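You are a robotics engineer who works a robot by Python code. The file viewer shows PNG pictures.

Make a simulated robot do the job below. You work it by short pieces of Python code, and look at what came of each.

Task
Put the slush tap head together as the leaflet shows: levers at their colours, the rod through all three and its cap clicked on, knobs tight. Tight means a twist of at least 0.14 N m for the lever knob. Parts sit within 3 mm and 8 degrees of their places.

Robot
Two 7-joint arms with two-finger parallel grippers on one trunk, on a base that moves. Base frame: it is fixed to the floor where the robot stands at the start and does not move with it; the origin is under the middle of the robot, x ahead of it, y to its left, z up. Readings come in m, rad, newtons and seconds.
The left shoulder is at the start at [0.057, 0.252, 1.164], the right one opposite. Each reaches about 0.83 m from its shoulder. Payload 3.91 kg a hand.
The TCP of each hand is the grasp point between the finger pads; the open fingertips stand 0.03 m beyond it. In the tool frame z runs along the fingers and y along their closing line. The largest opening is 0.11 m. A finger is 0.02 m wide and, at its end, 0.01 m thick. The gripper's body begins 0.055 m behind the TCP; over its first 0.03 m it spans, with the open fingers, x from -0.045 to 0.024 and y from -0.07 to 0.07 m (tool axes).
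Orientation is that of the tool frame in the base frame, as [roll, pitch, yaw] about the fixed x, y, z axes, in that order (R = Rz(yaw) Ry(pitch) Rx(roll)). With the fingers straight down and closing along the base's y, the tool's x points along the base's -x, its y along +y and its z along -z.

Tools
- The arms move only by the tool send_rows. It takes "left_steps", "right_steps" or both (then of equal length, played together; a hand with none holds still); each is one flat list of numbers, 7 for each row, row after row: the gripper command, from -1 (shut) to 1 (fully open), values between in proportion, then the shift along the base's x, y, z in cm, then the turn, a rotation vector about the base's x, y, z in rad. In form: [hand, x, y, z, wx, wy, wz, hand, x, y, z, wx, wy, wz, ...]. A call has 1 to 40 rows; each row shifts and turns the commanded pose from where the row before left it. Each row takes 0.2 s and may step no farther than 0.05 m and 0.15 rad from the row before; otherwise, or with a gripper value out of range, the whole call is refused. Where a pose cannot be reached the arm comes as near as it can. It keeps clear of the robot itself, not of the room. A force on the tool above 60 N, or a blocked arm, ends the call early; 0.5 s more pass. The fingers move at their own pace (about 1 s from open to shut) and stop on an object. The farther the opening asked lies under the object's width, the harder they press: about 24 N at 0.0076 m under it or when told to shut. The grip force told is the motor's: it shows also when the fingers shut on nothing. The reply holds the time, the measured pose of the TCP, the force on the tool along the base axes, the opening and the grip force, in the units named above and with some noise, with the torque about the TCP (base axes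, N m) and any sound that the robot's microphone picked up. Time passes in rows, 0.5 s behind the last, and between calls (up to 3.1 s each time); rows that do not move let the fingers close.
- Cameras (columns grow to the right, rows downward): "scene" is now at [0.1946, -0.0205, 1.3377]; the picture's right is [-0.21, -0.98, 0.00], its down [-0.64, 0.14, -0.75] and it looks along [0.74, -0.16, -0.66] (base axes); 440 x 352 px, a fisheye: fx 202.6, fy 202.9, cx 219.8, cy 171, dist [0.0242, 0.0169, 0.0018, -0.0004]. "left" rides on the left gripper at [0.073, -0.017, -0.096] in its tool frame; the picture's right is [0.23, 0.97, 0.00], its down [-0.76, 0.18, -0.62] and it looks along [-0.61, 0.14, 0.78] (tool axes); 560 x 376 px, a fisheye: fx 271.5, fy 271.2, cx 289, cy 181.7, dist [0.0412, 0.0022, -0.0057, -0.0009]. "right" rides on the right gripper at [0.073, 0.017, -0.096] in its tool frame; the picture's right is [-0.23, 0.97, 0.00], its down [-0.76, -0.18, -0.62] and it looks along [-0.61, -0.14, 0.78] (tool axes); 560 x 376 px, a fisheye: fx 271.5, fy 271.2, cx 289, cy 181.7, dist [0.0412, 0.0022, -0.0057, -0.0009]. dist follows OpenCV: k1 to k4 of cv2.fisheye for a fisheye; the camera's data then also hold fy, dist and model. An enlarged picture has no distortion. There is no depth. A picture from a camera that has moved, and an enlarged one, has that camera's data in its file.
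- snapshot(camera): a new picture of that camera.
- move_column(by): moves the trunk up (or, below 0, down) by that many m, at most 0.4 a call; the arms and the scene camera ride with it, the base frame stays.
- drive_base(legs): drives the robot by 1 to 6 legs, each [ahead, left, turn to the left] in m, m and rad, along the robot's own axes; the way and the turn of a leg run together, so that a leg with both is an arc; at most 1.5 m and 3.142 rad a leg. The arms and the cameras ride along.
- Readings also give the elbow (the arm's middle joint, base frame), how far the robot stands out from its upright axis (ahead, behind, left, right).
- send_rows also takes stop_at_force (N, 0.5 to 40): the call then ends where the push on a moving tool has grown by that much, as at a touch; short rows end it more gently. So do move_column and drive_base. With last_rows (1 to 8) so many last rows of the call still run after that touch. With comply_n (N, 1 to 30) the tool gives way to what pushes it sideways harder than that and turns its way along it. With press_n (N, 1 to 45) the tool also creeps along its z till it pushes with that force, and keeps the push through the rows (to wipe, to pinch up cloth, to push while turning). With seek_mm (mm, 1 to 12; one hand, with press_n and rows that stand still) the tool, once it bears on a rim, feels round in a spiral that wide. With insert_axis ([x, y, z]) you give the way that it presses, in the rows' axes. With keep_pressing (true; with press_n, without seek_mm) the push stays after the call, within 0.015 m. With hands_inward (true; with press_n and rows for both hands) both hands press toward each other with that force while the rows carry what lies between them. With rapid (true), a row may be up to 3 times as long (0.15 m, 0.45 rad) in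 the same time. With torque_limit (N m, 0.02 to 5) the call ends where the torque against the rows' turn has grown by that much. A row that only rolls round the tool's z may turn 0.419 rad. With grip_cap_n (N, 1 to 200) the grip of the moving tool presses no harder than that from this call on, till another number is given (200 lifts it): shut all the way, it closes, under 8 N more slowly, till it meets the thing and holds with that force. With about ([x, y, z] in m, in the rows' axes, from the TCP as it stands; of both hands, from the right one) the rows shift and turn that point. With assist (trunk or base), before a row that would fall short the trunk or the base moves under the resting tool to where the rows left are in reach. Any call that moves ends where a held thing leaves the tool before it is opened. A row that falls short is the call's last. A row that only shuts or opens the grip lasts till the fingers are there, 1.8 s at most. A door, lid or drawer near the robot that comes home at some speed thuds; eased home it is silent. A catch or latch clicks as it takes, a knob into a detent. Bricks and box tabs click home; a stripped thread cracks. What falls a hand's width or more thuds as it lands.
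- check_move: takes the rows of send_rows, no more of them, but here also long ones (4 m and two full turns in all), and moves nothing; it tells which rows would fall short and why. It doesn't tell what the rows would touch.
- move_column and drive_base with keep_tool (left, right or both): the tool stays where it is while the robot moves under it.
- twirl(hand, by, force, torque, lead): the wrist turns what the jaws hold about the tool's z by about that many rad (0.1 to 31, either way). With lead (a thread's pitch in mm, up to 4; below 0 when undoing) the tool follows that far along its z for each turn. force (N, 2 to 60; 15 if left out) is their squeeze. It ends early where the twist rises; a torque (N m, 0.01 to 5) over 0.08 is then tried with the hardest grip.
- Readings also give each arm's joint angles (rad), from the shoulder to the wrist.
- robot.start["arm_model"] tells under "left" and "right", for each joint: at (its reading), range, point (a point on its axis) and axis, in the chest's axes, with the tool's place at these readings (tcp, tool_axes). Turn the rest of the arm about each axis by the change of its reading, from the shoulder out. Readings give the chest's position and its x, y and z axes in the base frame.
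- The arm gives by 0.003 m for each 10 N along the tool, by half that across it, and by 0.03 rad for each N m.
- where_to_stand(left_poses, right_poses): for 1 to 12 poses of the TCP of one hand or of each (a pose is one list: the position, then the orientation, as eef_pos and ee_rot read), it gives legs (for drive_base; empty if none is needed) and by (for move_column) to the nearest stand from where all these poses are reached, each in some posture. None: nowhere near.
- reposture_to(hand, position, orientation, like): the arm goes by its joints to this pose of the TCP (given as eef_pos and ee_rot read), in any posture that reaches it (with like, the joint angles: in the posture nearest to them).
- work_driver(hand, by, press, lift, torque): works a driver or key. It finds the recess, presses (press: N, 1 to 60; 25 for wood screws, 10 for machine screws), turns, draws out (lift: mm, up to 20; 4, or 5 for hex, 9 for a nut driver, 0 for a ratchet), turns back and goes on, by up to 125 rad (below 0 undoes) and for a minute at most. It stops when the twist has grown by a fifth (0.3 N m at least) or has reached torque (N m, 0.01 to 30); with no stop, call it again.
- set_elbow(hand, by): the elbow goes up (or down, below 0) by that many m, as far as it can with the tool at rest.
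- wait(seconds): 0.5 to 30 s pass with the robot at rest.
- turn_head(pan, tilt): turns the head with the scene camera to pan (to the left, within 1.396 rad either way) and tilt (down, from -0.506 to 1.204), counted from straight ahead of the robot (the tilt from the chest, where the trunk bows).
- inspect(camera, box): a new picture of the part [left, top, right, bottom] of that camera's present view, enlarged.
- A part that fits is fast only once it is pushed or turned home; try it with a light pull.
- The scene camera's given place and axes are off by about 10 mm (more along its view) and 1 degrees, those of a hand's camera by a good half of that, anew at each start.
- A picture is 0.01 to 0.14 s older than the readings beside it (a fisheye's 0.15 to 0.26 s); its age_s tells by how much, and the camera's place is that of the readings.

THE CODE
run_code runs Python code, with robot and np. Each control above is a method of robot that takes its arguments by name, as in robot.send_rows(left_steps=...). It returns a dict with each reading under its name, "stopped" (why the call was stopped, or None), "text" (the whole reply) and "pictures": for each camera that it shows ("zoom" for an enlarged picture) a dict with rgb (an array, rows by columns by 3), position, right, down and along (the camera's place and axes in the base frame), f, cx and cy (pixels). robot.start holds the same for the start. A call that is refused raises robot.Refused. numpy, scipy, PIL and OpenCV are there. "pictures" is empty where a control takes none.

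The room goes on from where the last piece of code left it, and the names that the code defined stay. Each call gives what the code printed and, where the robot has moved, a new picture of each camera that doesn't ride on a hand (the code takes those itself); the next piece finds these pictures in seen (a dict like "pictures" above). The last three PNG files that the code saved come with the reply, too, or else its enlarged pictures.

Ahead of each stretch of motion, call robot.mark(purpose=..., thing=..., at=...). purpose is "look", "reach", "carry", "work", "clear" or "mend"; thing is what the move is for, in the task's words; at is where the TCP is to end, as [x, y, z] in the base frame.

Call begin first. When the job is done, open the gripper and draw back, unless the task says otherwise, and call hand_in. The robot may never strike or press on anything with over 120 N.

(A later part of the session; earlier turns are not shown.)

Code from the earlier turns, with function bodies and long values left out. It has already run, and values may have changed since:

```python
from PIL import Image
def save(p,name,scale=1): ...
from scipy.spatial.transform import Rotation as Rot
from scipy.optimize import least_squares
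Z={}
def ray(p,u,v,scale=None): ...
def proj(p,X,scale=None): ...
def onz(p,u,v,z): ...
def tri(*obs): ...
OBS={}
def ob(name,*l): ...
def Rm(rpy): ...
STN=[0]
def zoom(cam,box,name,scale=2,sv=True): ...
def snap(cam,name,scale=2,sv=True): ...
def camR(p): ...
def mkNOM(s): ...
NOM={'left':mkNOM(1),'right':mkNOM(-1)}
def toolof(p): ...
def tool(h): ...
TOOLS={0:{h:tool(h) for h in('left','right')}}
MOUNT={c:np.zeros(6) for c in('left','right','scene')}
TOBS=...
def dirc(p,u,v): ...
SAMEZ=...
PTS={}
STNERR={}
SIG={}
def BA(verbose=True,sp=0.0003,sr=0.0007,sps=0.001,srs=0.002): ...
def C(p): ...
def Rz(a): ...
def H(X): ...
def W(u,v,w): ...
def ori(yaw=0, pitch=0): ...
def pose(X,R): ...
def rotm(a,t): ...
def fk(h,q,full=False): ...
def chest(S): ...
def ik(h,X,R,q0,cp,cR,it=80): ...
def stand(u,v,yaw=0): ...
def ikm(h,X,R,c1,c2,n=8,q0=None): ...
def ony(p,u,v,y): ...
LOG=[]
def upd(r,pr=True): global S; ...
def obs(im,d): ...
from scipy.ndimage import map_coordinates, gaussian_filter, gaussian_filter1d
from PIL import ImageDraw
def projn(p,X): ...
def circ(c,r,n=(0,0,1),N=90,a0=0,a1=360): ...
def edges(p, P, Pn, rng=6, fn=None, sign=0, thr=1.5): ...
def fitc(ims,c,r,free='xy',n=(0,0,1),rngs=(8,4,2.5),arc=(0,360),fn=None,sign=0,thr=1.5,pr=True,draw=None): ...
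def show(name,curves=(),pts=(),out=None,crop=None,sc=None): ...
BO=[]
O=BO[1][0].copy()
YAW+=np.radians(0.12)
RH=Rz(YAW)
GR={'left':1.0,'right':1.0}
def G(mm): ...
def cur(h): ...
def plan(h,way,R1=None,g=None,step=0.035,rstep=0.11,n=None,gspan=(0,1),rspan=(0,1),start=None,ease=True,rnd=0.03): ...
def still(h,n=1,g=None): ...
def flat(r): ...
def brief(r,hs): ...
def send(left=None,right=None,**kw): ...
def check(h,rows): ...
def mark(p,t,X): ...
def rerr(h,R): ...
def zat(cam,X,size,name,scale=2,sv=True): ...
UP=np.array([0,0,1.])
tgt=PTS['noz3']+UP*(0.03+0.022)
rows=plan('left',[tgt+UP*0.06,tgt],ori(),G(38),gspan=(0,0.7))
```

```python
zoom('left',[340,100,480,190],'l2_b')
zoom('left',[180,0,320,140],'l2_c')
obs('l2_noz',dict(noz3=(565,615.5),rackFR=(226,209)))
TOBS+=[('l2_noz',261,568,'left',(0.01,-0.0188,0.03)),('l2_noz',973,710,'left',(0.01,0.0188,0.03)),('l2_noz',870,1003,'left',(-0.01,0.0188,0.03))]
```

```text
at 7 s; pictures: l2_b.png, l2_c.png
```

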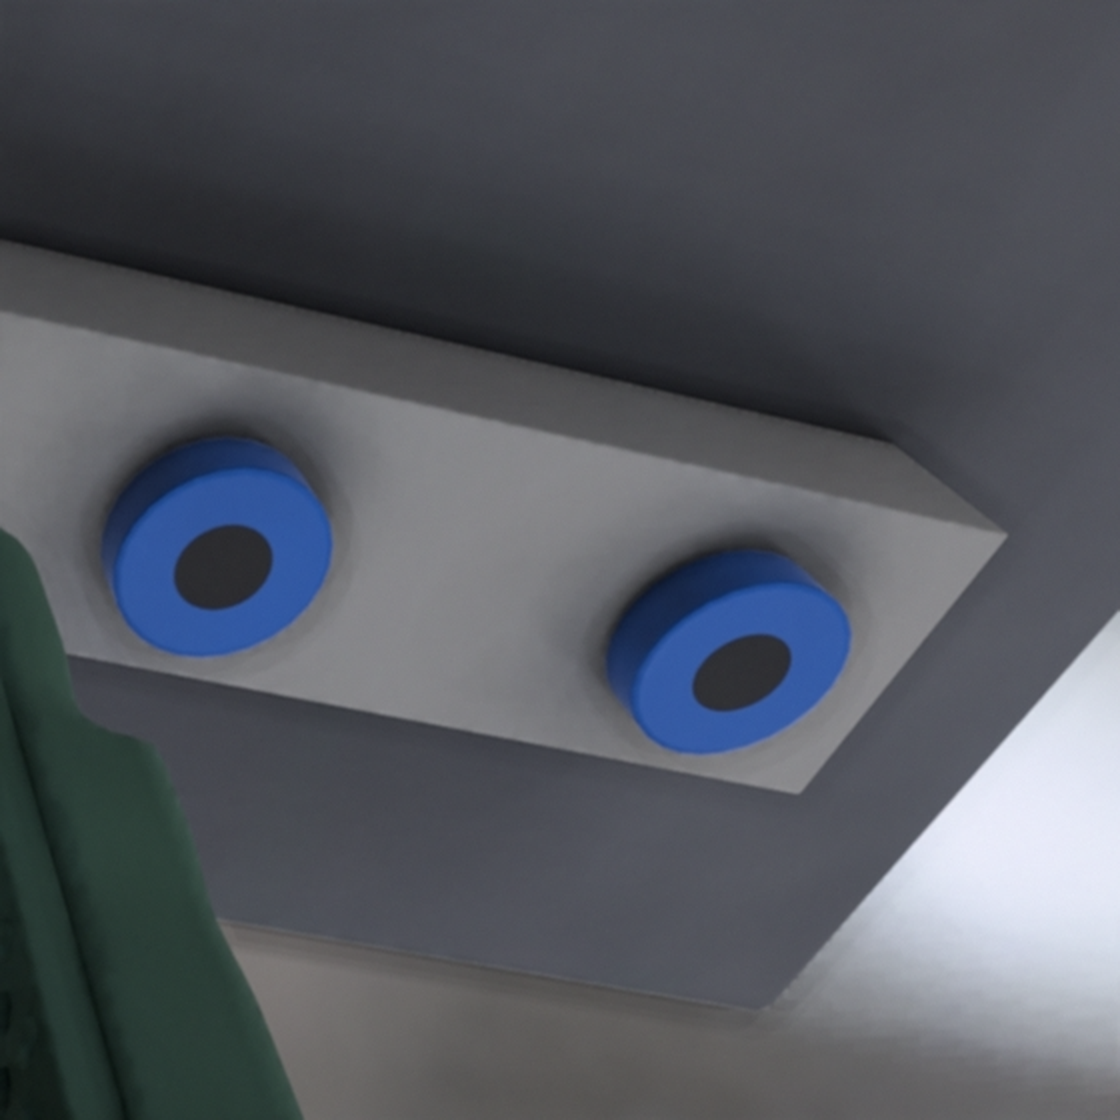

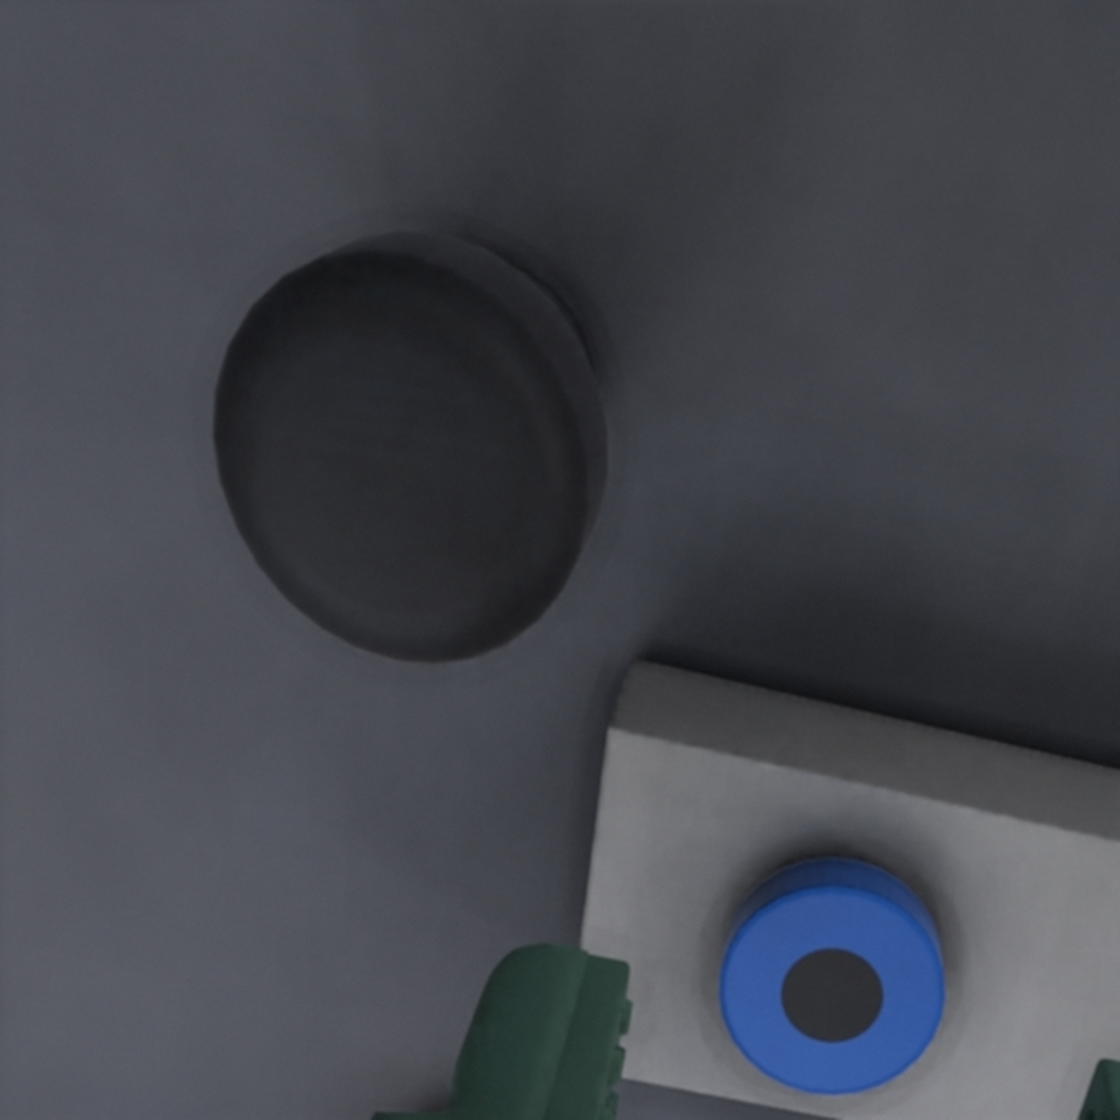

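```python
obs('l2_b',dict(noz2=(223,566.5),noz1=(741.5,672.5),rackFL=(1008,535),rackBL=(800,794),rackFLb=(891,443)))
obs('l2_c',dict(knobA=(397,462))); SIG['knobA']=6
EX=np.zeros(6)
def BA(verbose=False,sp=0.0003,sr=0.0007,sps=0.001,srs=0.002,sf=0.004):
    names=[k for k,v in OBS.items() if len(v)>=2]
    cams=['left','right','scene']
    stns=sorted({(Z[i]['cam'],Z[i]['stn']) for k in names for i,_,_ in OBS[k]})
    si={s:i for i,s in enumerate(stns)}; ni={k:i for i,k in enumerate(names)}
    X0=np.array([PTS[k] if k in PTS else tri(*[(Z[i],u,w) for i,u,w in OBS[k]])[0] for k in names])
    Ob=[(ni[k],cams.index(Z[i]['cam']),si[(Z[i]['cam'],Z[i]['stn'])],Z[i]['position'],camR(Z[i]),dirc(Z[i],u,v),SIG.get(k,1.5)/(Z[i]['f']*Z[i]['scale']),k,i) for k in names for i,u,v in OBS[k]]
    oi,oc,os_,oP,oR,oD,oS=[np.array([o[j] for o in Ob]) for j in range(7)]
    oS=np.maximum(oS,0.0006)
    TO=[]
    for im,u,v,h,pt in TOBS:
        p=Z[im]; T,R=toolof(p) if p['cam']==h else TOOLS[p['stn']][h]
        TO.append((cams.index(p['cam']),camR(p).T@(T+R@np.array(pt)-p['position']),dirc(p,u,v),0.0002 if p['cam']==h else 0.001,camR(p).T@R@np.diag(np.sign(pt))))
    sz=[[ni[k] for k in g if k in ni] for g in SAMEZ]
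    ss=np.array([[sps]*3+[srs]*3 if s[0]=='scene' else [sp]*3+[sr]*3 for s in stns]); N0=24; N1=N0+6*len(stns)
    def f(x,det=False):
        m=x[:18].reshape(3,6); ex=x[18:24]; e=x[N0:N1].reshape(-1,6); X=x[N1:].reshape(-1,3)
        q=np.einsum('nji,nj->ni',oR,X[oi]-oP); mm=m[oc]+e[os_]
        q=Rot.from_rotvec(mm[:,3:]).inv().apply(q-mm[:,:3]); q[:,:2]*=(1+ex[oc])[:,None]
        dist=np.linalg.norm(q,axis=1); er=q/dist[:,None]-oD
        res=[(er/oS[:,None]).ravel()]; tr=[]
        for c,qq,d,s,M in TO:
            qq=Rot.from_rotvec(m[c,3:]).inv().apply(qq+M@ex[3:]-m[c,:3]); qq[:2]*=1+ex[c]; n=np.linalg.norm(qq); tr.append((qq-d*n)); res.append(tr[-1]/s)
        res+= [(m/np.array([[.004]*3+[.008]*3]*2+[[.008]*3+[.014]*3])).ravel(),(e/ss).ravel(),ex/np.array([sf]*3+[0.0005,0.0005,0.0003])]
        for g in sz:
            if len(g)>1: res.append((X[g,2]-X[g,2].mean())/0.0002)
        if det: return np.linalg.norm(er,axis=1)*dist*1000,np.array(tr)*1000
        return np.concatenate(res)
    x0=np.concatenate([np.concatenate([MOUNT[c] for c in cams]),EX,np.concatenate([STNERR.get(s,np.zeros(6)) for s in stns]),X0.ravel()])
    sol=least_squares(f,x0,loss='soft_l1',x_scale=0.001,max_nfev=40); x=sol.x
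    for i,c in enumerate(cams): MOUNT[c]=x[6*i:6*i+6].copy()
    EX[:]=x[18:24]; e=x[N0:N1].reshape(-1,6)
    for s in stns: STNERR[s]=e[si[s]].copy()
    X=x[N1:].reshape(-1,3)
    for k in names: PTS[k]=X[ni[k]].copy()
    er,tr=f(x,True); sd=np.sqrt(np.diag(np.linalg.inv(sol.jac.T@sol.jac)))
    for i,c in enumerate(cams): print(c,np.round(MOUNT[c]*1000,1),'sd',np.round(sd[6*i:6*i+6]*1000,1))
    print('EX',(EX*1000).round(2),(sd[18:24]*1000).round(2),'cost',round(sol.cost,1))
    print('rms mm',np.sqrt((er**2).mean()).round(2),'worst',[(Ob[j][7],Ob[j][8],float(er[j].round(2))) for j in np.argsort(-er)[:6]])
    print('tool res',np.linalg.norm(tr,axis=1).round(2))
    for k in (verbose or []): print(k,H(PTS[k]),np.round(sd[N1+3*ni[k]:][:3]*1000,1))
def C(p):
    if isinstance(p,str): p=Z[p]
    m=MOUNT[p['cam']]+STNERR.get((p['cam'],p['stn']),0); R=camR(p); q=dict(p)
    q['position']=p['position']+R@m[:3]; R2=R@Rot.from_rotvec(m[3:]).as_matrix()
    q['right'],q['down'],q['along']=R2.T
    k=1+EX[['left','right','scene'].index(p['cam'])]; q['f']=p['f']*k
    if 'fy' in p: q['fy']=p['fy']*k
    return q
vb=['noz1','noz2','noz3','rackFL','rackFLb','ringB','hBL','hBR','c1FL','c6FR','plFL','ringL','ringR']
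BA(vb,sf=1e-5); BA(vb,sf=0.01)
for k,v in STNERR.items(): print(k,(v*1000).round(1))
```

```text
left [ 1.   2.4  1.4 -4.4  1.3 13.9] sd [0.2 0.3 0.6 1.2 1.1 1. ]
right [ 7.7 -3.2  1.5 10.8 -5.1 -9.7] sd [0.4 0.4 0.6 1.6 2.  1.1]
scene [ -4.3   4.3   1.1  -5.2   2.6 -10.7] sd [0.9 0.8 0.8 2.4 1.9 1.7]
EX [ 0.    0.   -0.   -0.19  0.84 -0.03] [0.01 0.01 0.01 0.1  0.19 0.3 ] cost 58.9
rms mm 0.5 worst [('studY', 'l1_lev', 1.84), ('pisB', 'l1_lev', 1.81), ('studG', 'l1_lev', 1.81), ('studP', 'l1_lev', 1.78), ('knobB', 'l1_lev', 1.72), ('studP', 'l_head', 1.57)]
tool res [0.21 0.12 0.13 0.14 0.19 0.23 0.19 0.87 0.8  0.36 1.03 0.04 0.12 0.33]
noz1 [ 230.4  350.  -109.8] [0.7 0.6 1.1]
noz2 [ 230.2  289.9 -109.7] [0.7 0.5 1.1]
noz3 [ 230.4  230.1 -109.7] [0.7 0.4 1.1]
rackFL [ 212.8  374.9 -118.3] [0.7 0.6 1.1]
rackFLb [ 212.9  375.2 -140.4] [0.8 0.7 1.2]
ringB [ 278.6  194.7 -131.7] [0.9 0.5 1. ]
hBL [29.6 74.6  0.6] [0.5 0.3 0.8]
hBR [ 29.4 -74.5   0.6] [0.6 0.5 0.8]
c1FL [-44.1  74.5  24.4] [0.5 0.5 0.8]
c6FR [-44.1 -74.1  24.4] [0.5 0.5 0.8]
plFL [ -74.4  108.9 -130.4] [1.1 1.  1.6]
ringL [  -5.4  318.9 -131.7] [0.5 0.5 1. ]
ringR [ -59.5 -247.7 -131.6] [0.7 0.7 1. ]
left [ 1.   2.3  0.9 -5.   1.2 13.5] sd [0.2 0.3 0.8 1.2 1.1 1. ]
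right [  7.4  -3.4  -0.2   9.1  -3.8 -10. ] sd [0.3 0.3 0.8 1.6 1.8 1.1]
scene [ -3.6   4.5   0.7  -4.5   1.2 -11.3] sd [0.9 0.9 1.4 2.5 2.  1.7]
EX [ 3.48 10.4   2.81 -0.17  0.86 -0.02] [2.48 3.32 3.32 0.1  0.19 0.3 ] cost 53.9
rms mm 0.5 worst [('knobB', 'l1_lev', 1.95), ('pisB', 'l1_lev', 1.91), ('studY', 'l1_lev', 1.87), ('pisA', 'l1_lev', 1.67), ('ringR', 'l1_lev', 1.63), ('studG', 'l1_lev', 1.63)]
tool res [0.2  0.12 0.1  0.17 0.15 0.19 0.12 0.84 0.85 0.38 1.18 0.05 0.1  0.31]
noz1 [ 230.9  349.9 -110.2] [0.6 0.5 0.9]
noz2 [ 230.8  289.9 -110.2] [0.6 0.4 0.9]
noz3 [ 230.9  230.1 -110.2] [0.6 0.3 0.9]
rackFL [ 213.3  374.8 -118.8] [0.6 0.5 0.9]
rackFLb [ 213.5  375.1 -140.8] [0.6 0.6 1. ]
ringB [ 279.3  194.8 -132.2] [0.8 0.5 0.9]
hBL [29.9 74.6  0.4] [0.5 0.3 0.8]
hBR [ 29.8 -74.3   0.4] [0.6 0.4 0.8]
c1FL [-44.   74.5  24.5] [0.5 0.4 0.7]
c6FR [-43.8 -74.   24.4] [0.5 0.4 0.7]
plFL [ -73.8  108.8 -130.6] [1.1 1.  1.5]
ringL [  -4.8  318.7 -132.2] [0.6 0.4 0.9]
ringR [ -58.1 -247.2 -132.1] [0.8 0.6 0.9]
('left', 0) [ 0.2 -0.1 -0.   0.3  0.2  0.1]
('right', 0) [ 0.2  0.  -0.1 -0.   0.8  0.1]
('scene', 0) [-0.2  0.2 -0.2 -1.2 -0.6 -1.4]
('left', 1) [-0.  -0.1 -0.  -0.1 -0.2 -0.1]
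('right', 1) [-0.3  0.1  0.4 -0.1 -1.3  0.1]
('scene', 1) [-0.6 -0.2  0.9  1.3 -0.2 -0.1]
('left', 2) [-0.   0.1 -0.3 -0.1  0.1  0.3]
at 7 s; pictures: none, as the robot has not moved
```

```python
O[2]=(PTS['hBL'][2]+PTS['hBR'][2])/2
tgt=PTS['noz3']+UP*(0.03-0.0048)
mark('reach','blue nozzle',tgt)
r=send(left=np.vstack([plan('left',[tgt],ori(),n=4),still('left',1,-1)])); print(H(tgt),rerr('left',ori()))
zat('left',PTS['noz3'],110,'l3_noz')
show('l3_noz',[circ(PTS['noz3'],0.011)],[PTS['noz3']])
```

```text
left tcp [232.5 229.7 -85.9] tip [ 232.4  229.6 -115.9] F [0.7 1.7 0. ] M [ 0.05 -0.02  0.02] w 0.0205 gf 24.0 q [2.03, 0.415, -1.794, 1.045, -1.429, 1.41, -2.536]
t 8.7 stopped None ["left joints allow a turn about the tool's z of: [0.349, -5.585]"] chest [0.2561, -0.2123, 1.1711]
[230.9 230.1 -85.3] [-3.8  2.9 -4.5]
at 9 s; pictures: scene, l3_noz.png
```

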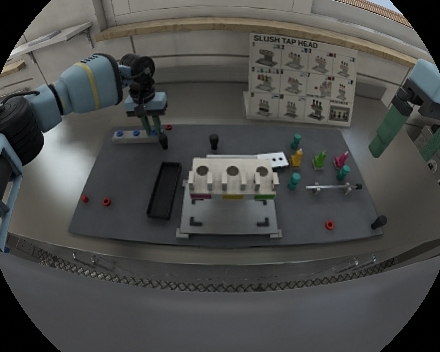

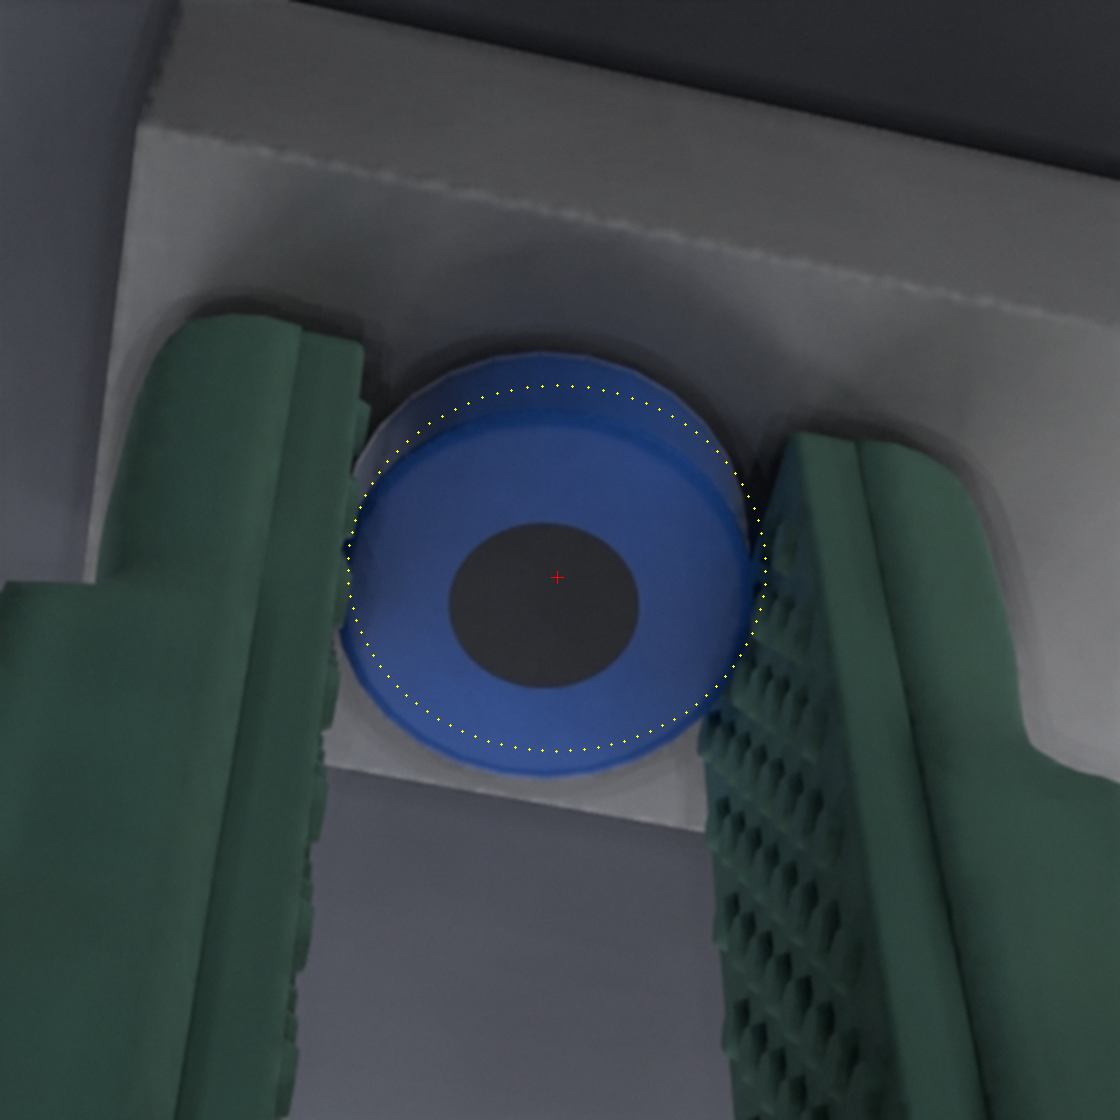

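```python
for n in ('l2_noz','l2_b','l2_c','l3_noz'):
    X,R=toolof(Z[n]); print(n,H(X),(RH.T@Rot.from_matrix(R@ori().T).as_rotvec()*1000).round(1),Z[n]['age_s'])
for n in ('l2_noz','l2_c','l3_noz'): fitc([n],PTS['noz3'],0.005,'xyr',rngs=(20,6,3),sign=1)
print(H(onz(C('l3_noz'),138,123,PTS['rackFR'][2])),H(PTS['rackFR']))
zat('left',PTS['noz3'],110,'l3b'); X,R=toolof(Z['l3b']); print(H(X),(RH.T@Rot.from_matrix(R@ori().T).as_rotvec()*1000).round(1),Z['l3b']['age_s'])
fitc(['l3b'],PTS['noz3'],0.005,'xyr',rngs=(20,6,3),sign=1)
for l in LOG:
    if l[0]=='left': print((l[1]-l[3])*1000, Rot.from_matrix(l[2]@l[4].T).as_rotvec()*1000)
zoom('left',[340,130,500,230],'l3_b')
```

```text
l2_noz [229.9 231.1 -56.7] [ 3.2 -2.6  4.6] 0.213
l2_b [229.9 231.1 -56.7] [ 3.2 -2.6  4.6] 0.213
l2_c [229.9 231.1 -56.7] [ 3.2 -2.6  4.6] 0.213
l3_noz [232.5 229.7 -85.9] [-3.8  2.9 -4.5] 0.215
circle [ 231.   230.2 -110.5] d 9.9 inl 90 / 90 med 0.03
circle [ 231.   230.2 -110.5] d 9.86 inl 90 / 90 med 0.03
circle [ 232.8  229.8 -110.5] d 10.14 inl 90 / 90 med 0.05
[ 214.7  205.1 -119.2] [ 213.3  205.2 -119.2]
[232.5 229.7 -85.9] [-3.8  2.9 -4.5] 0.215
circle [ 232.8  229.8 -110.5] d 10.14 inl 90 / 90 med 0.05
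[-0.4093  0.1554  2.8601] [ 1.0543 -0.2001  1.4463]
[-1.4639  0.6175  1.3588] [-1.6138  0.3924  1.0217]
[-2.3301  0.2879 -0.0245] [1.1514 1.2239 2.1646]
at 9 s; pictures: l3b.png, l3_b.png
```

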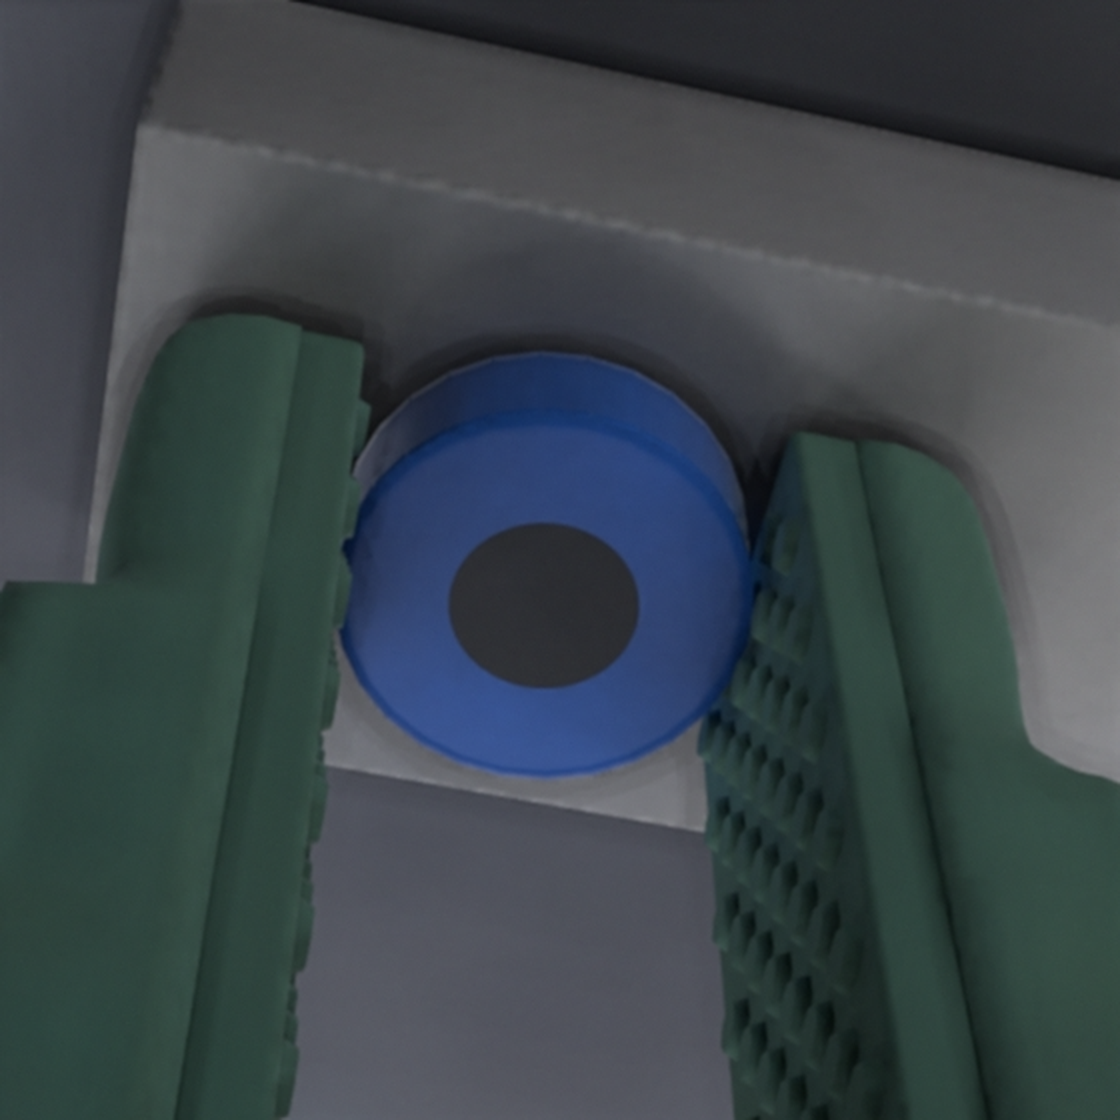

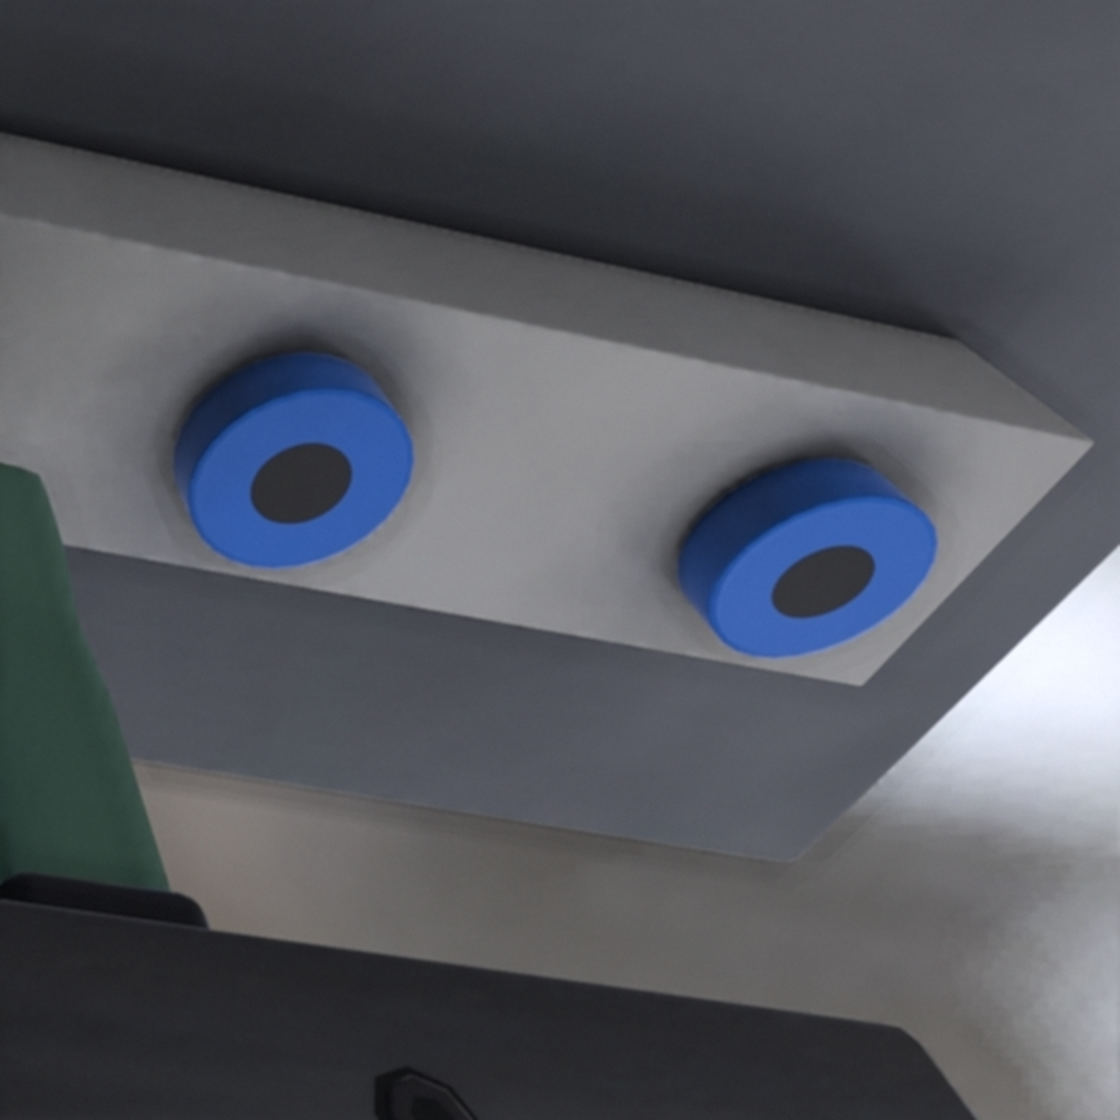

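```python
obs('l3_b',dict(noz2=(301,482.5),noz1=(823,581.5),rackFL=(1094,442),rackBL=(862,686),rackFLb=(955,337)))
obs('l3_noz',dict(rackFR=(138,123)))
TOBS+=[('l3_noz',366,345,'left',(0.01,-0.01025,0.03)),('l3_noz',793,432,'left',(0.01,0.01025,0.03))]
BA(vb,sp=0.001,sr=0.0015,sps=0.001,sf=0.003)
for k,v in STNERR.items(): print(k,(v*1000).round(1))
def seenTool(h,stn):
    # tool pose from the adjusted camera pose
    X,R=TOOLS[stn][h]; t,Rc=NOM[h]; e=STNERR.get((h,stn),np.zeros(6))
    Pc=X+R@t+R@Rc@e[:3]; R2=R@Rc@Rot.from_rotvec(e[3:]).as_matrix()@Rc.T
    return Pc-R2@t,R2
def pe(X,R): return str(H(X))+' '+str((RH.T@Rot.from_matrix(R@ori().T).as_rotvec()*1000).round(1))
LL=[l for l in LOG if l[0]=='left']
CMD={'left':[LL[0][1].copy(),LL[0][2].copy()],'right':[LOG[1][1].copy(),LOG[1][2].copy()]}
def addrows(h,rows):
    for r_ in rows:
        CMD[h][0]=CMD[h][0]+r_[1:4]/100; CMD[h][1]=Rot.from_rotvec(r_[4:]).as_matrix()@CMD[h][1]
for i,rw in ((1,[]),(2,rows),(3,plan('left',[tgt],ori(),n=4,start=TOOLS[2]['left']))):
    addrows('left',rw)
    print(i,'cmd ',pe(*CMD['left'])); print('  read',pe(LL[i-1][1],LL[i-1][2])); print('  cam ',pe(*TOOLS[i]['left'])); print('  seen',pe(*seenTool('left',i)))
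```

```text
left [ 1.2  2.1  1.  -6.6  0.6 12.5] sd [0.3 0.4 0.7 2.4 1.7 1.4]
right [  7.4  -3.3   0.1   9.3  -3.5 -10.1] sd [0.4 0.4 0.8 2.5 2.3 1.5]
scene [ -3.9   4.8   1.1  -3.4   1.8 -10.9] sd [1.1 1.  1.1 2.8 2.2 1.8]
EX [-0.46  4.3  -0.17 -0.14  1.04 -0.02] [2.23 3.39 2.32 0.1  0.17 0.3 ] cost 52.4
rms mm 0.45 worst [('knobB', 'l1_lev', 1.79), ('studY', 'l1_lev', 1.72), ('pisB', 'l1_lev', 1.66), ('studG', 'l1_lev', 1.57), ('knobB', 's_base', 1.47), ('studP', 'l1_lev', 1.42)]
tool res [0.15 0.07 0.08 0.21 0.12 0.21 0.11 0.82 0.79 0.36 1.02 0.16 0.04 0.34
 0.2  0.22]
noz1 [ 230.2  349.9 -108.7] [1.  0.8 1.1]
noz2 [ 230.1  289.8 -108.7] [1.  0.7 1.1]
noz3 [ 230.2  230.  -108.6] [1.  0.6 1.1]
rackFL [ 212.6  374.7 -117.2] [1.  0.8 1.1]
rackFLb [ 212.7  375.1 -139.4] [1.  0.9 1.2]
ringB [ 279.1  194.7 -131.2] [1.3 0.7 1.1]
hBL [29.6 74.5  1. ] [0.7 0.5 0.9]
hBR [ 29.6 -74.6   1. ] [0.8 0.7 0.9]
c1FL [-44.1  74.5  24.6] [0.7 0.6 0.9]
c6FR [-43.9 -74.3  24.6] [0.7 0.7 0.9]
plFL [ -74.1  108.8 -130. ] [1.3 1.  1.6]
ringL [  -5.3  318.6 -131.2] [0.8 0.7 1.1]
ringR [ -58.8 -247.6 -131.2] [1.  1.1 1.1]
('left', 0) [ 0.7 -0.3  0.2  0.4 -0.1  0.2]
('right', 0) [-0.1  0.3  0.3  0.1  0.5  0.4]
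('scene', 0) [-0.2  0.2 -0.2 -0.9 -0.6 -1.1]
('left', 1) [ 0.1 -0.1 -0.5 -0.3  0.   0. ]
('right', 1) [-1.   0.5  0.7 -0.1 -1.4  0.6]
('scene', 1) [-0.5 -0.4  0.5  1.3 -0.2 -0.1]
('left', 2) [-0.   0.6 -1.9 -0.3  0.1  1.1]
('left', 3) [ 0.1 -1.3  0.1  0.4  0.1 -0.7]
1 cmd  [ 71.4 158.8 249.3] [ 0.4 -1.   6.6]
  read [ 71.4 158.8 249.3] [ 0.4 -1.   6.6]
  cam  [ 71.8 158.6 246.4] [-0.6 -0.7  5.2]
  seen [ 71.4 158.6 246.8] [-0.5 -1.   5.2]
2 cmd  [228.6 229.9 -54.7] [ 1.  -0.3  1.4]
  read [228.5 231.8 -55.3] [ 1.6 -2.   5.6]
  cam  [229.9 231.1 -56.7] [ 3.2 -2.6  4.6]
  seen [229.2 230.9 -54.8] [ 4.  -2.7  3.8]
3 cmd  [229.6 228.9 -83.3] [-2.1  2.2 -3.2]
  read [230.2 230.3 -85.9] [-2.6  4.  -2.4]
  cam  [232.5 229.7 -85.9] [-3.8  2.9 -4.5]
  seen [231.5 229.6 -86.9] [-4.3  3.2 -3.9]
at 9 s; pictures: none, as the robot has not moved
```

```python
BIAS={'left':seenTool('left',3)[0]-CMD['left'][0],'right':TOOLS[1]['right'][0]-CMD['right'][0]}
def cur(h): return CMD[h][0]+BIAS[h],CMD[h][1]
def camtool(h): return TOOLS[STN[0]][h]
def brief(r,hs):
    for h in hs:
        X,R=camtool(h); Xc,Rc=cur(h)
        print(h,'aim',H(Xc),'cam',H(X),'read',H(r[h+'_eef_pos']),'rot err',(RH.T@Rot.from_matrix(R@Rc.T).as_rotvec()*1000).round(1),'\n  F',(RH.T@np.array(r[h+'_contact_force'])).round(1),'M',(RH.T@np.array(r[h+'_moment'])).round(2),'w',r[h+'_grip_width'],'gf',r[h+'_finger_force'],'q',r[h+'_joint angles'])
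    known=('time_s','left_eef','left_ee_','left_con','left_mom','left_grip','left_fin','left_joint','left_elb','right_eef','right_ee_','right_con','right_mom','right_grip','right_fin','right_joint','right_elb','trunk travel','robot x','stands out','chest','head pan')
    print('t',r.get('time_s'),'stopped',r['stopped'],[l for l in r['text'].split('\n') if not l.startswith(known)],'chest',r.get('chest position'))
def resync(h):
    X,R=camtool(h); CMD[h]=[X.copy(),R.copy()]; BIAS[h]=np.zeros(3)
def send(left=None,right=None,settle=1,**kw):
    a={}; rows={'left':left,'right':right}; hs=[h for h in rows if rows[h] is not None]
    n=max(len(rows[h]) for h in hs)+settle
    for h in hs:
        rows[h]=np.vstack([rows[h]]+[[rows[h][-1][0],0,0,0,0,0,0]]*(n-len(rows[h]))); a[h+'_steps']=flat(rows[h])
    r=robot.send_rows(**a,**kw)
    for h in hs: GR[h]=float(rows[h][-1][0]); addrows(h,rows[h])
    upd(r,False); brief(r,hs)
    if r['stopped'] or any(k in kw for k in('press_n','comply_n')):
        for h in hs: resync(h)
    return r
X,R=seenTool('left',3); c,rr=fitc(['l3_noz'],PTS['noz3'],0.005,'xyr',rngs=(20,6,3),sign=1); print('nozzle in tool',R.T@(c-X)*1000)
c,rr=fitc(['l3_noz'],PTS['noz3'],0.005,'xyz',rngs=(20,6,3),sign=1); print('nozzle in tool',R.T@(c-X)*1000)
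X0=cur('left')[0]
tgt=W(0,-55,30+3+5)
rows=plan('left',[X0+UP*0.075,W(150,130,75),W(0,-55,82),tgt],ori(),rnd=0.04,step=0.04); print(len(rows)); check('left',rows)
```

```text
circle [ 230.2  229.3 -108.6] d 9.93 inl 90 / 90 med 0.05
nozzle in tool [ 1.2349 -0.2134 21.7982]
circle [ 230.7  229.4 -109.5] d 10.0 inl 90 / 90 med 0.05
nozzle in tool [ 0.7595 -0.1103 22.6038]
15
every row is in reach
at 9 s; pictures: scene
```

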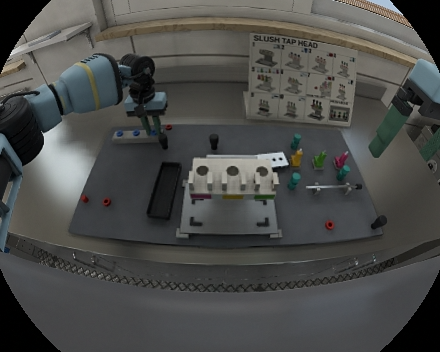

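```python
mark('carry','blue nozzle',tgt)
r=send(left=rows,settle=2)
snap('left','a')
zat('left',W(0,-55,5),130,'l4')
show('l4',[circ(W(0,-55,0),0.0115)],[])
zat('scene',W(0,-55,5),50,'s4')
```

```text
left aim [ -0. -55.  38.] cam [ -1.6 -55.8  40. ] read [ -2.  -56.1  40.2] rot err [-3.   3.1 -4.8] 
  F [-0.2  0.3  0.7] M [0.02 0.01 0.01] w 0.0205 gf 24.1 q [2.332, 0.026, -1.676, 1.62, -1.23, 1.461, -1.593]
t 12.2 stopped None ['left_mean force: [0.25, -0.06, -0.77]', 'right_mean force: [0.04, -0.18, 0.2]', "left joints allow a turn about the tool's z of: [1.396, -3.491]"] chest [0.2561, -0.2127, 1.1711]
at 12 s; pictures: scene, a.png, l4.png, s4.png
```

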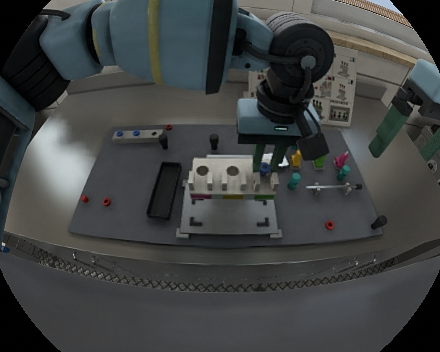

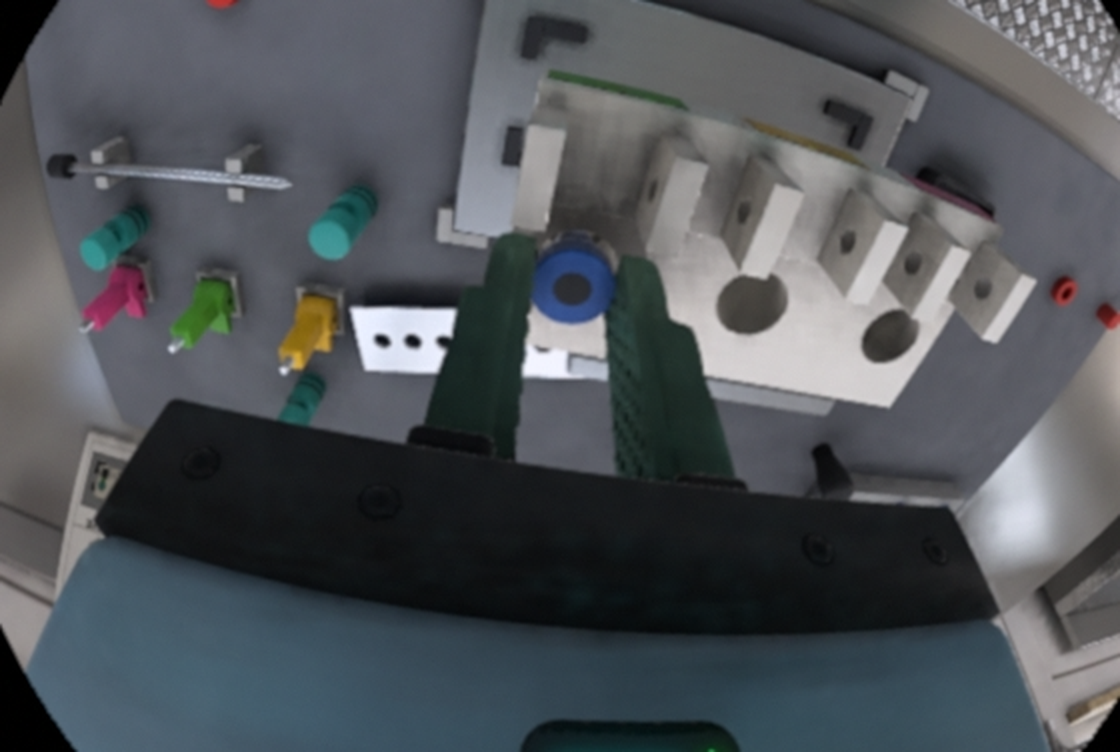

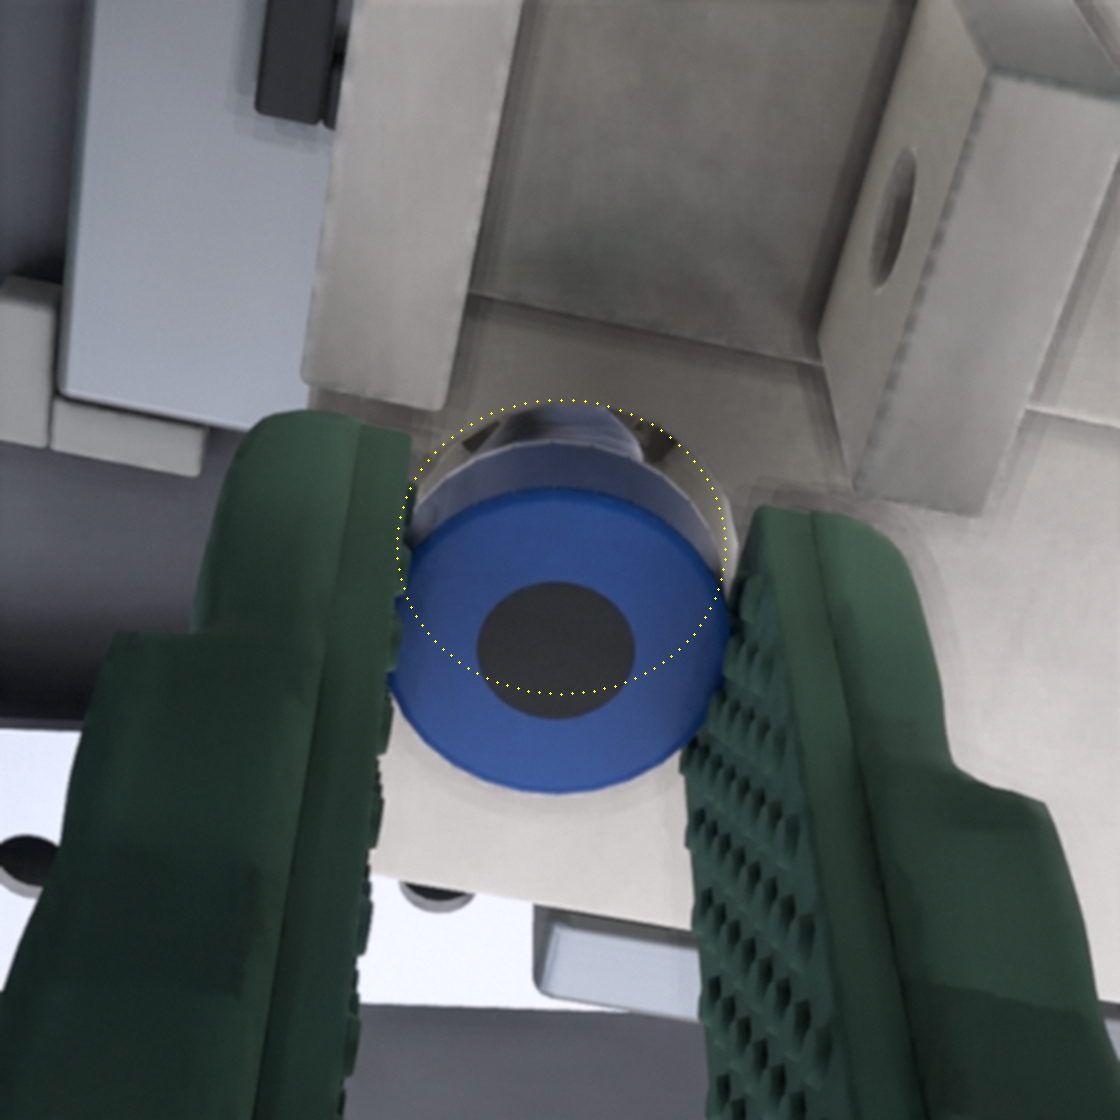

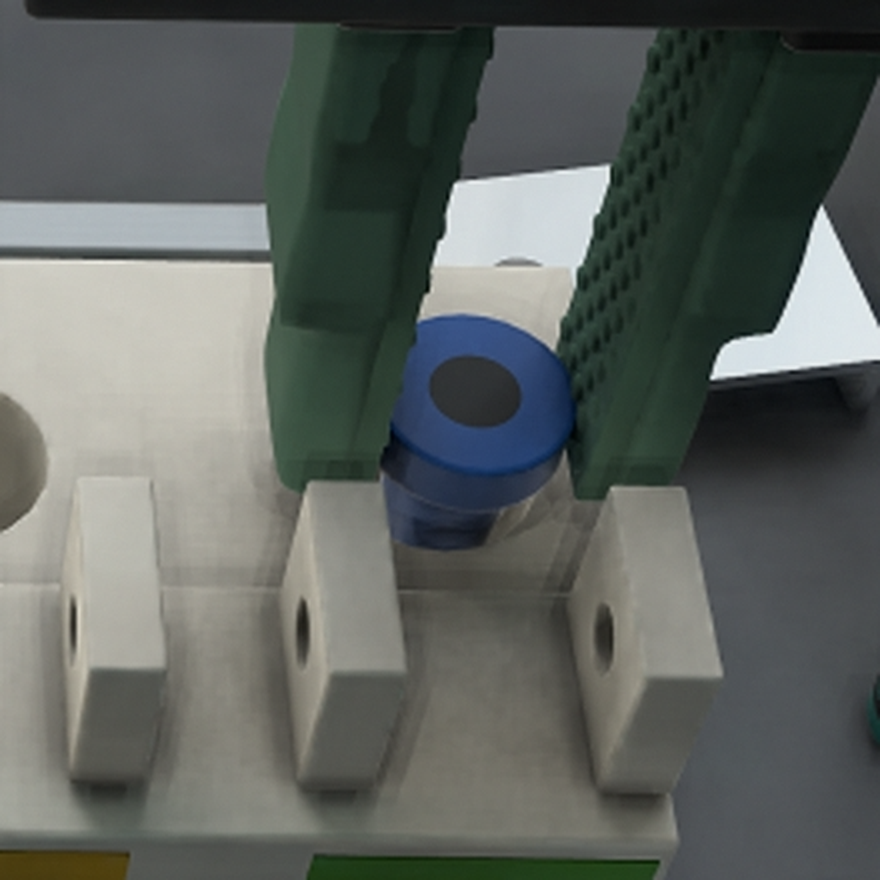

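```python
def nb(p,uv,test):
    im=p['rgb'].astype(float); h,w=im.shape[:2]; bad=np.zeros(len(uv),bool)
    for dx,dy in((0,0),(4,0),(-4,0),(0,4),(0,-4)):
        bad|=test(im[np.clip(uv[:,1]+dy,0,h-1).astype(int),np.clip(uv[:,0]+dx,0,w-1).astype(int)])
    return bad
sat=lambda c:(c.max(1)-c.min(1))>0.22*c.max(1)+6
def line(a,b,n,N=40):
    t=np.linspace(0.06,0.94,N)[:,None]; P=np.array(a)*(1-t)+np.array(b)*t; return P,P+np.array(n)*0.1
def circH(c,r,N=72,a0=0,a1=360):
    t=np.radians(np.linspace(a0,a1,N,endpoint=False)); e=np.c_[np.cos(t),np.sin(t),0*t]; return np.array(c)+r*e,np.array(c)+(r+0.1)*e
def WW(P): return O+(np.atleast_2d(P)/1000)@RH.T
CHV=[(67,74.6),(35.4,43),(12,19.6),(-19.6,-12),(-43,-35.4),(-74.6,-67)]
def occl(o,P,boxes):
    # o,P in head mm; True where the ray from o to P passes a box
    d=P-o; hid=np.zeros(len(P),bool)
    for lo,hi in boxes:
        t0=(np.array(lo)-o)/d; t1=(np.array(hi)-o)/d
        a=np.minimum(t0,t1).max(1); b=np.maximum(t0,t1).min(1); hid|=(a<b)&(a<0.995)&(b>0)
    return hid
CHB=[((-45,a-0.8,0),(-19,b+0.8,24.8)) for a,b in CHV]
def HH(X): return (np.array(X)-O)@RH*1000
def moved(p,x):
    q=dict(p); R=Rot.from_rotvec(x[3:6]).as_matrix(); c=p.get('piv',O)
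    q['position']=c+R@(p['position']-c)+x[:3]
    for k in('right','down','along'): q[k]=R@p[k]
    return q
def locate(ims,feats,rngs=(14,6,2.5),sr=0.0015,pr=True,boxes=None,out=None,x0=None,sp=0.003,thr=2,col=sat):
    ps=[C(i) if isinstance(i,str) else i for i in ims]; x=np.zeros(6) if x0 is None else x0.copy()
    boxes=CHB if boxes is None else boxes
    for rg in rngs:
        E=[]
        for p in ps:
            q=moved(p,x)
            for (P,Pn),sg in feats:
                e,nr,ok=edges(q,WW(P),WW(Pn),rg,None,sg,thr)
                ok&=~occl(HH(q['position']),P,boxes)
                if col is not None: ok&=~nb(q,e,col)
                E.append((p,WW(P)[ok],e[ok],nr[ok]))
        def f(x): return np.concatenate([((projn(moved(p,x),P)-e)*nr).sum(1)/0.4 for p,P,e,nr in E if len(P)]+[x[:3]/sp*3,x[3:]/sr*3])
        x=least_squares(f,x,loss='cauchy',f_scale=1.5 if rg>3 else 1,x_scale=1e-3).x
    res=np.abs(f(x)[:-6])*0.4
    if pr: print('locate shift',(RH.T@x[:3]*1000).round(2),'rot',(RH.T@x[3:]*1000).round(1),'inl',int((res<0.6).sum()),'/',len(res),'med',np.median(res).round(2))
    qs=[moved(p,x) for p in ps]
    if out: show(qs[-1],[P for p,P,e,nr in E if p is ps[-1] and len(P)],out=out)
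    return qs,x
BORES=lambda vs=(55,0,-55):[(circH((0,v,0),11.5),1) for v in vs]
zoom('left',[330,90,490,220],'l4b')
qs,x=locate(['l4','l4b'],BORES((55,0)),out='l4b')
for v in (55,0): fitc([qs[1]],W(0,v,0),0.0115,'xyr',sign=1,rngs=(2,))
fitc([qs[0]],W(0,-55,0),0.0115,'xy',rngs=(3,2),arc=(110,250))
print('back edge',H(onz(qs[0],372,873,O[2])),H(onz(qs[0],690,930,O[2])))
qs_s,xs=locate(['s1_head'],BORES(),sr=0.002)
zoom('scene',[215,140,290,200],'s4b',sv=False)
qs2,xs2=locate(['s4','s4b'],BORES((0,55)),sr=0.002)
sc=moved(C('s4'),xs)
c,_=fitc([qs[0]],W(0,-55,13),0.005,'xyz',rngs=(20,6,3),sign=1)
fitc([qs[0]],c,0.011,'xyz',rngs=(6,3),arc=(-60,60))
fitc([qs[0],sc],c,0.005,'xyzr',rngs=(10,6,3),sign=1)
fitc([qs[0],qs2[0]],c,0.005,'xyzr',rngs=(10,6,3),sign=1)
fitc([qs[0]],c-UP*0.008,0.011,'xy',rngs=(6,3),arc=(120,240))
show(qs[0],[circ(W(0,-55,0),0.0115),circ(c,0.005),circ(c-UP*0.008,0.011),circ(c,0.011)],out='l4')
```

```text
locate shift [ 0.27 -0.3  -1.63] rot [ 2.1 18.1  1.8] inl 113 / 119 med 0.16
circle [ 0. 55.  0.] d 23.05 inl 79 / 79 med 0.13
circle [-0.  0.  0.] d 23.07 inl 79 / 80 med 0.18
circle [ -0.1 -54.8   0. ] d 23.0 inl 57 / 87 med 0.42
back edge [ 29. -64.   0.] [ 29.3 -38.8   0. ]
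locate shift [ 0.13 -0.28 -1.23] rot [ 1.7 22.5  0.4] inl 195 / 195 med 0.09
locate shift [ 4.24  0.49 -5.55] rot [ 0.1  0.2 -0. ] inl 89 / 89 med 0.15
circle [ -1.5 -56.2  15.3] d 10.0 inl 90 / 90 med 0.08
circle [ -2.2 -56.3  16. ] d 22.0 inl 87 / 90 med 0.13
circle [ -3.2 -56.6  18.4] d 9.74 inl 98 / 134 med 0.14
circle [ -1.1 -56.1  14.7] d 10.02 inl 161 / 180 med 0.17
circle [ -0.9 -56.    7.3] d 22.0 inl 67 / 84 med 0.19
at 12 s; pictures: l4b.png, l4.png
```

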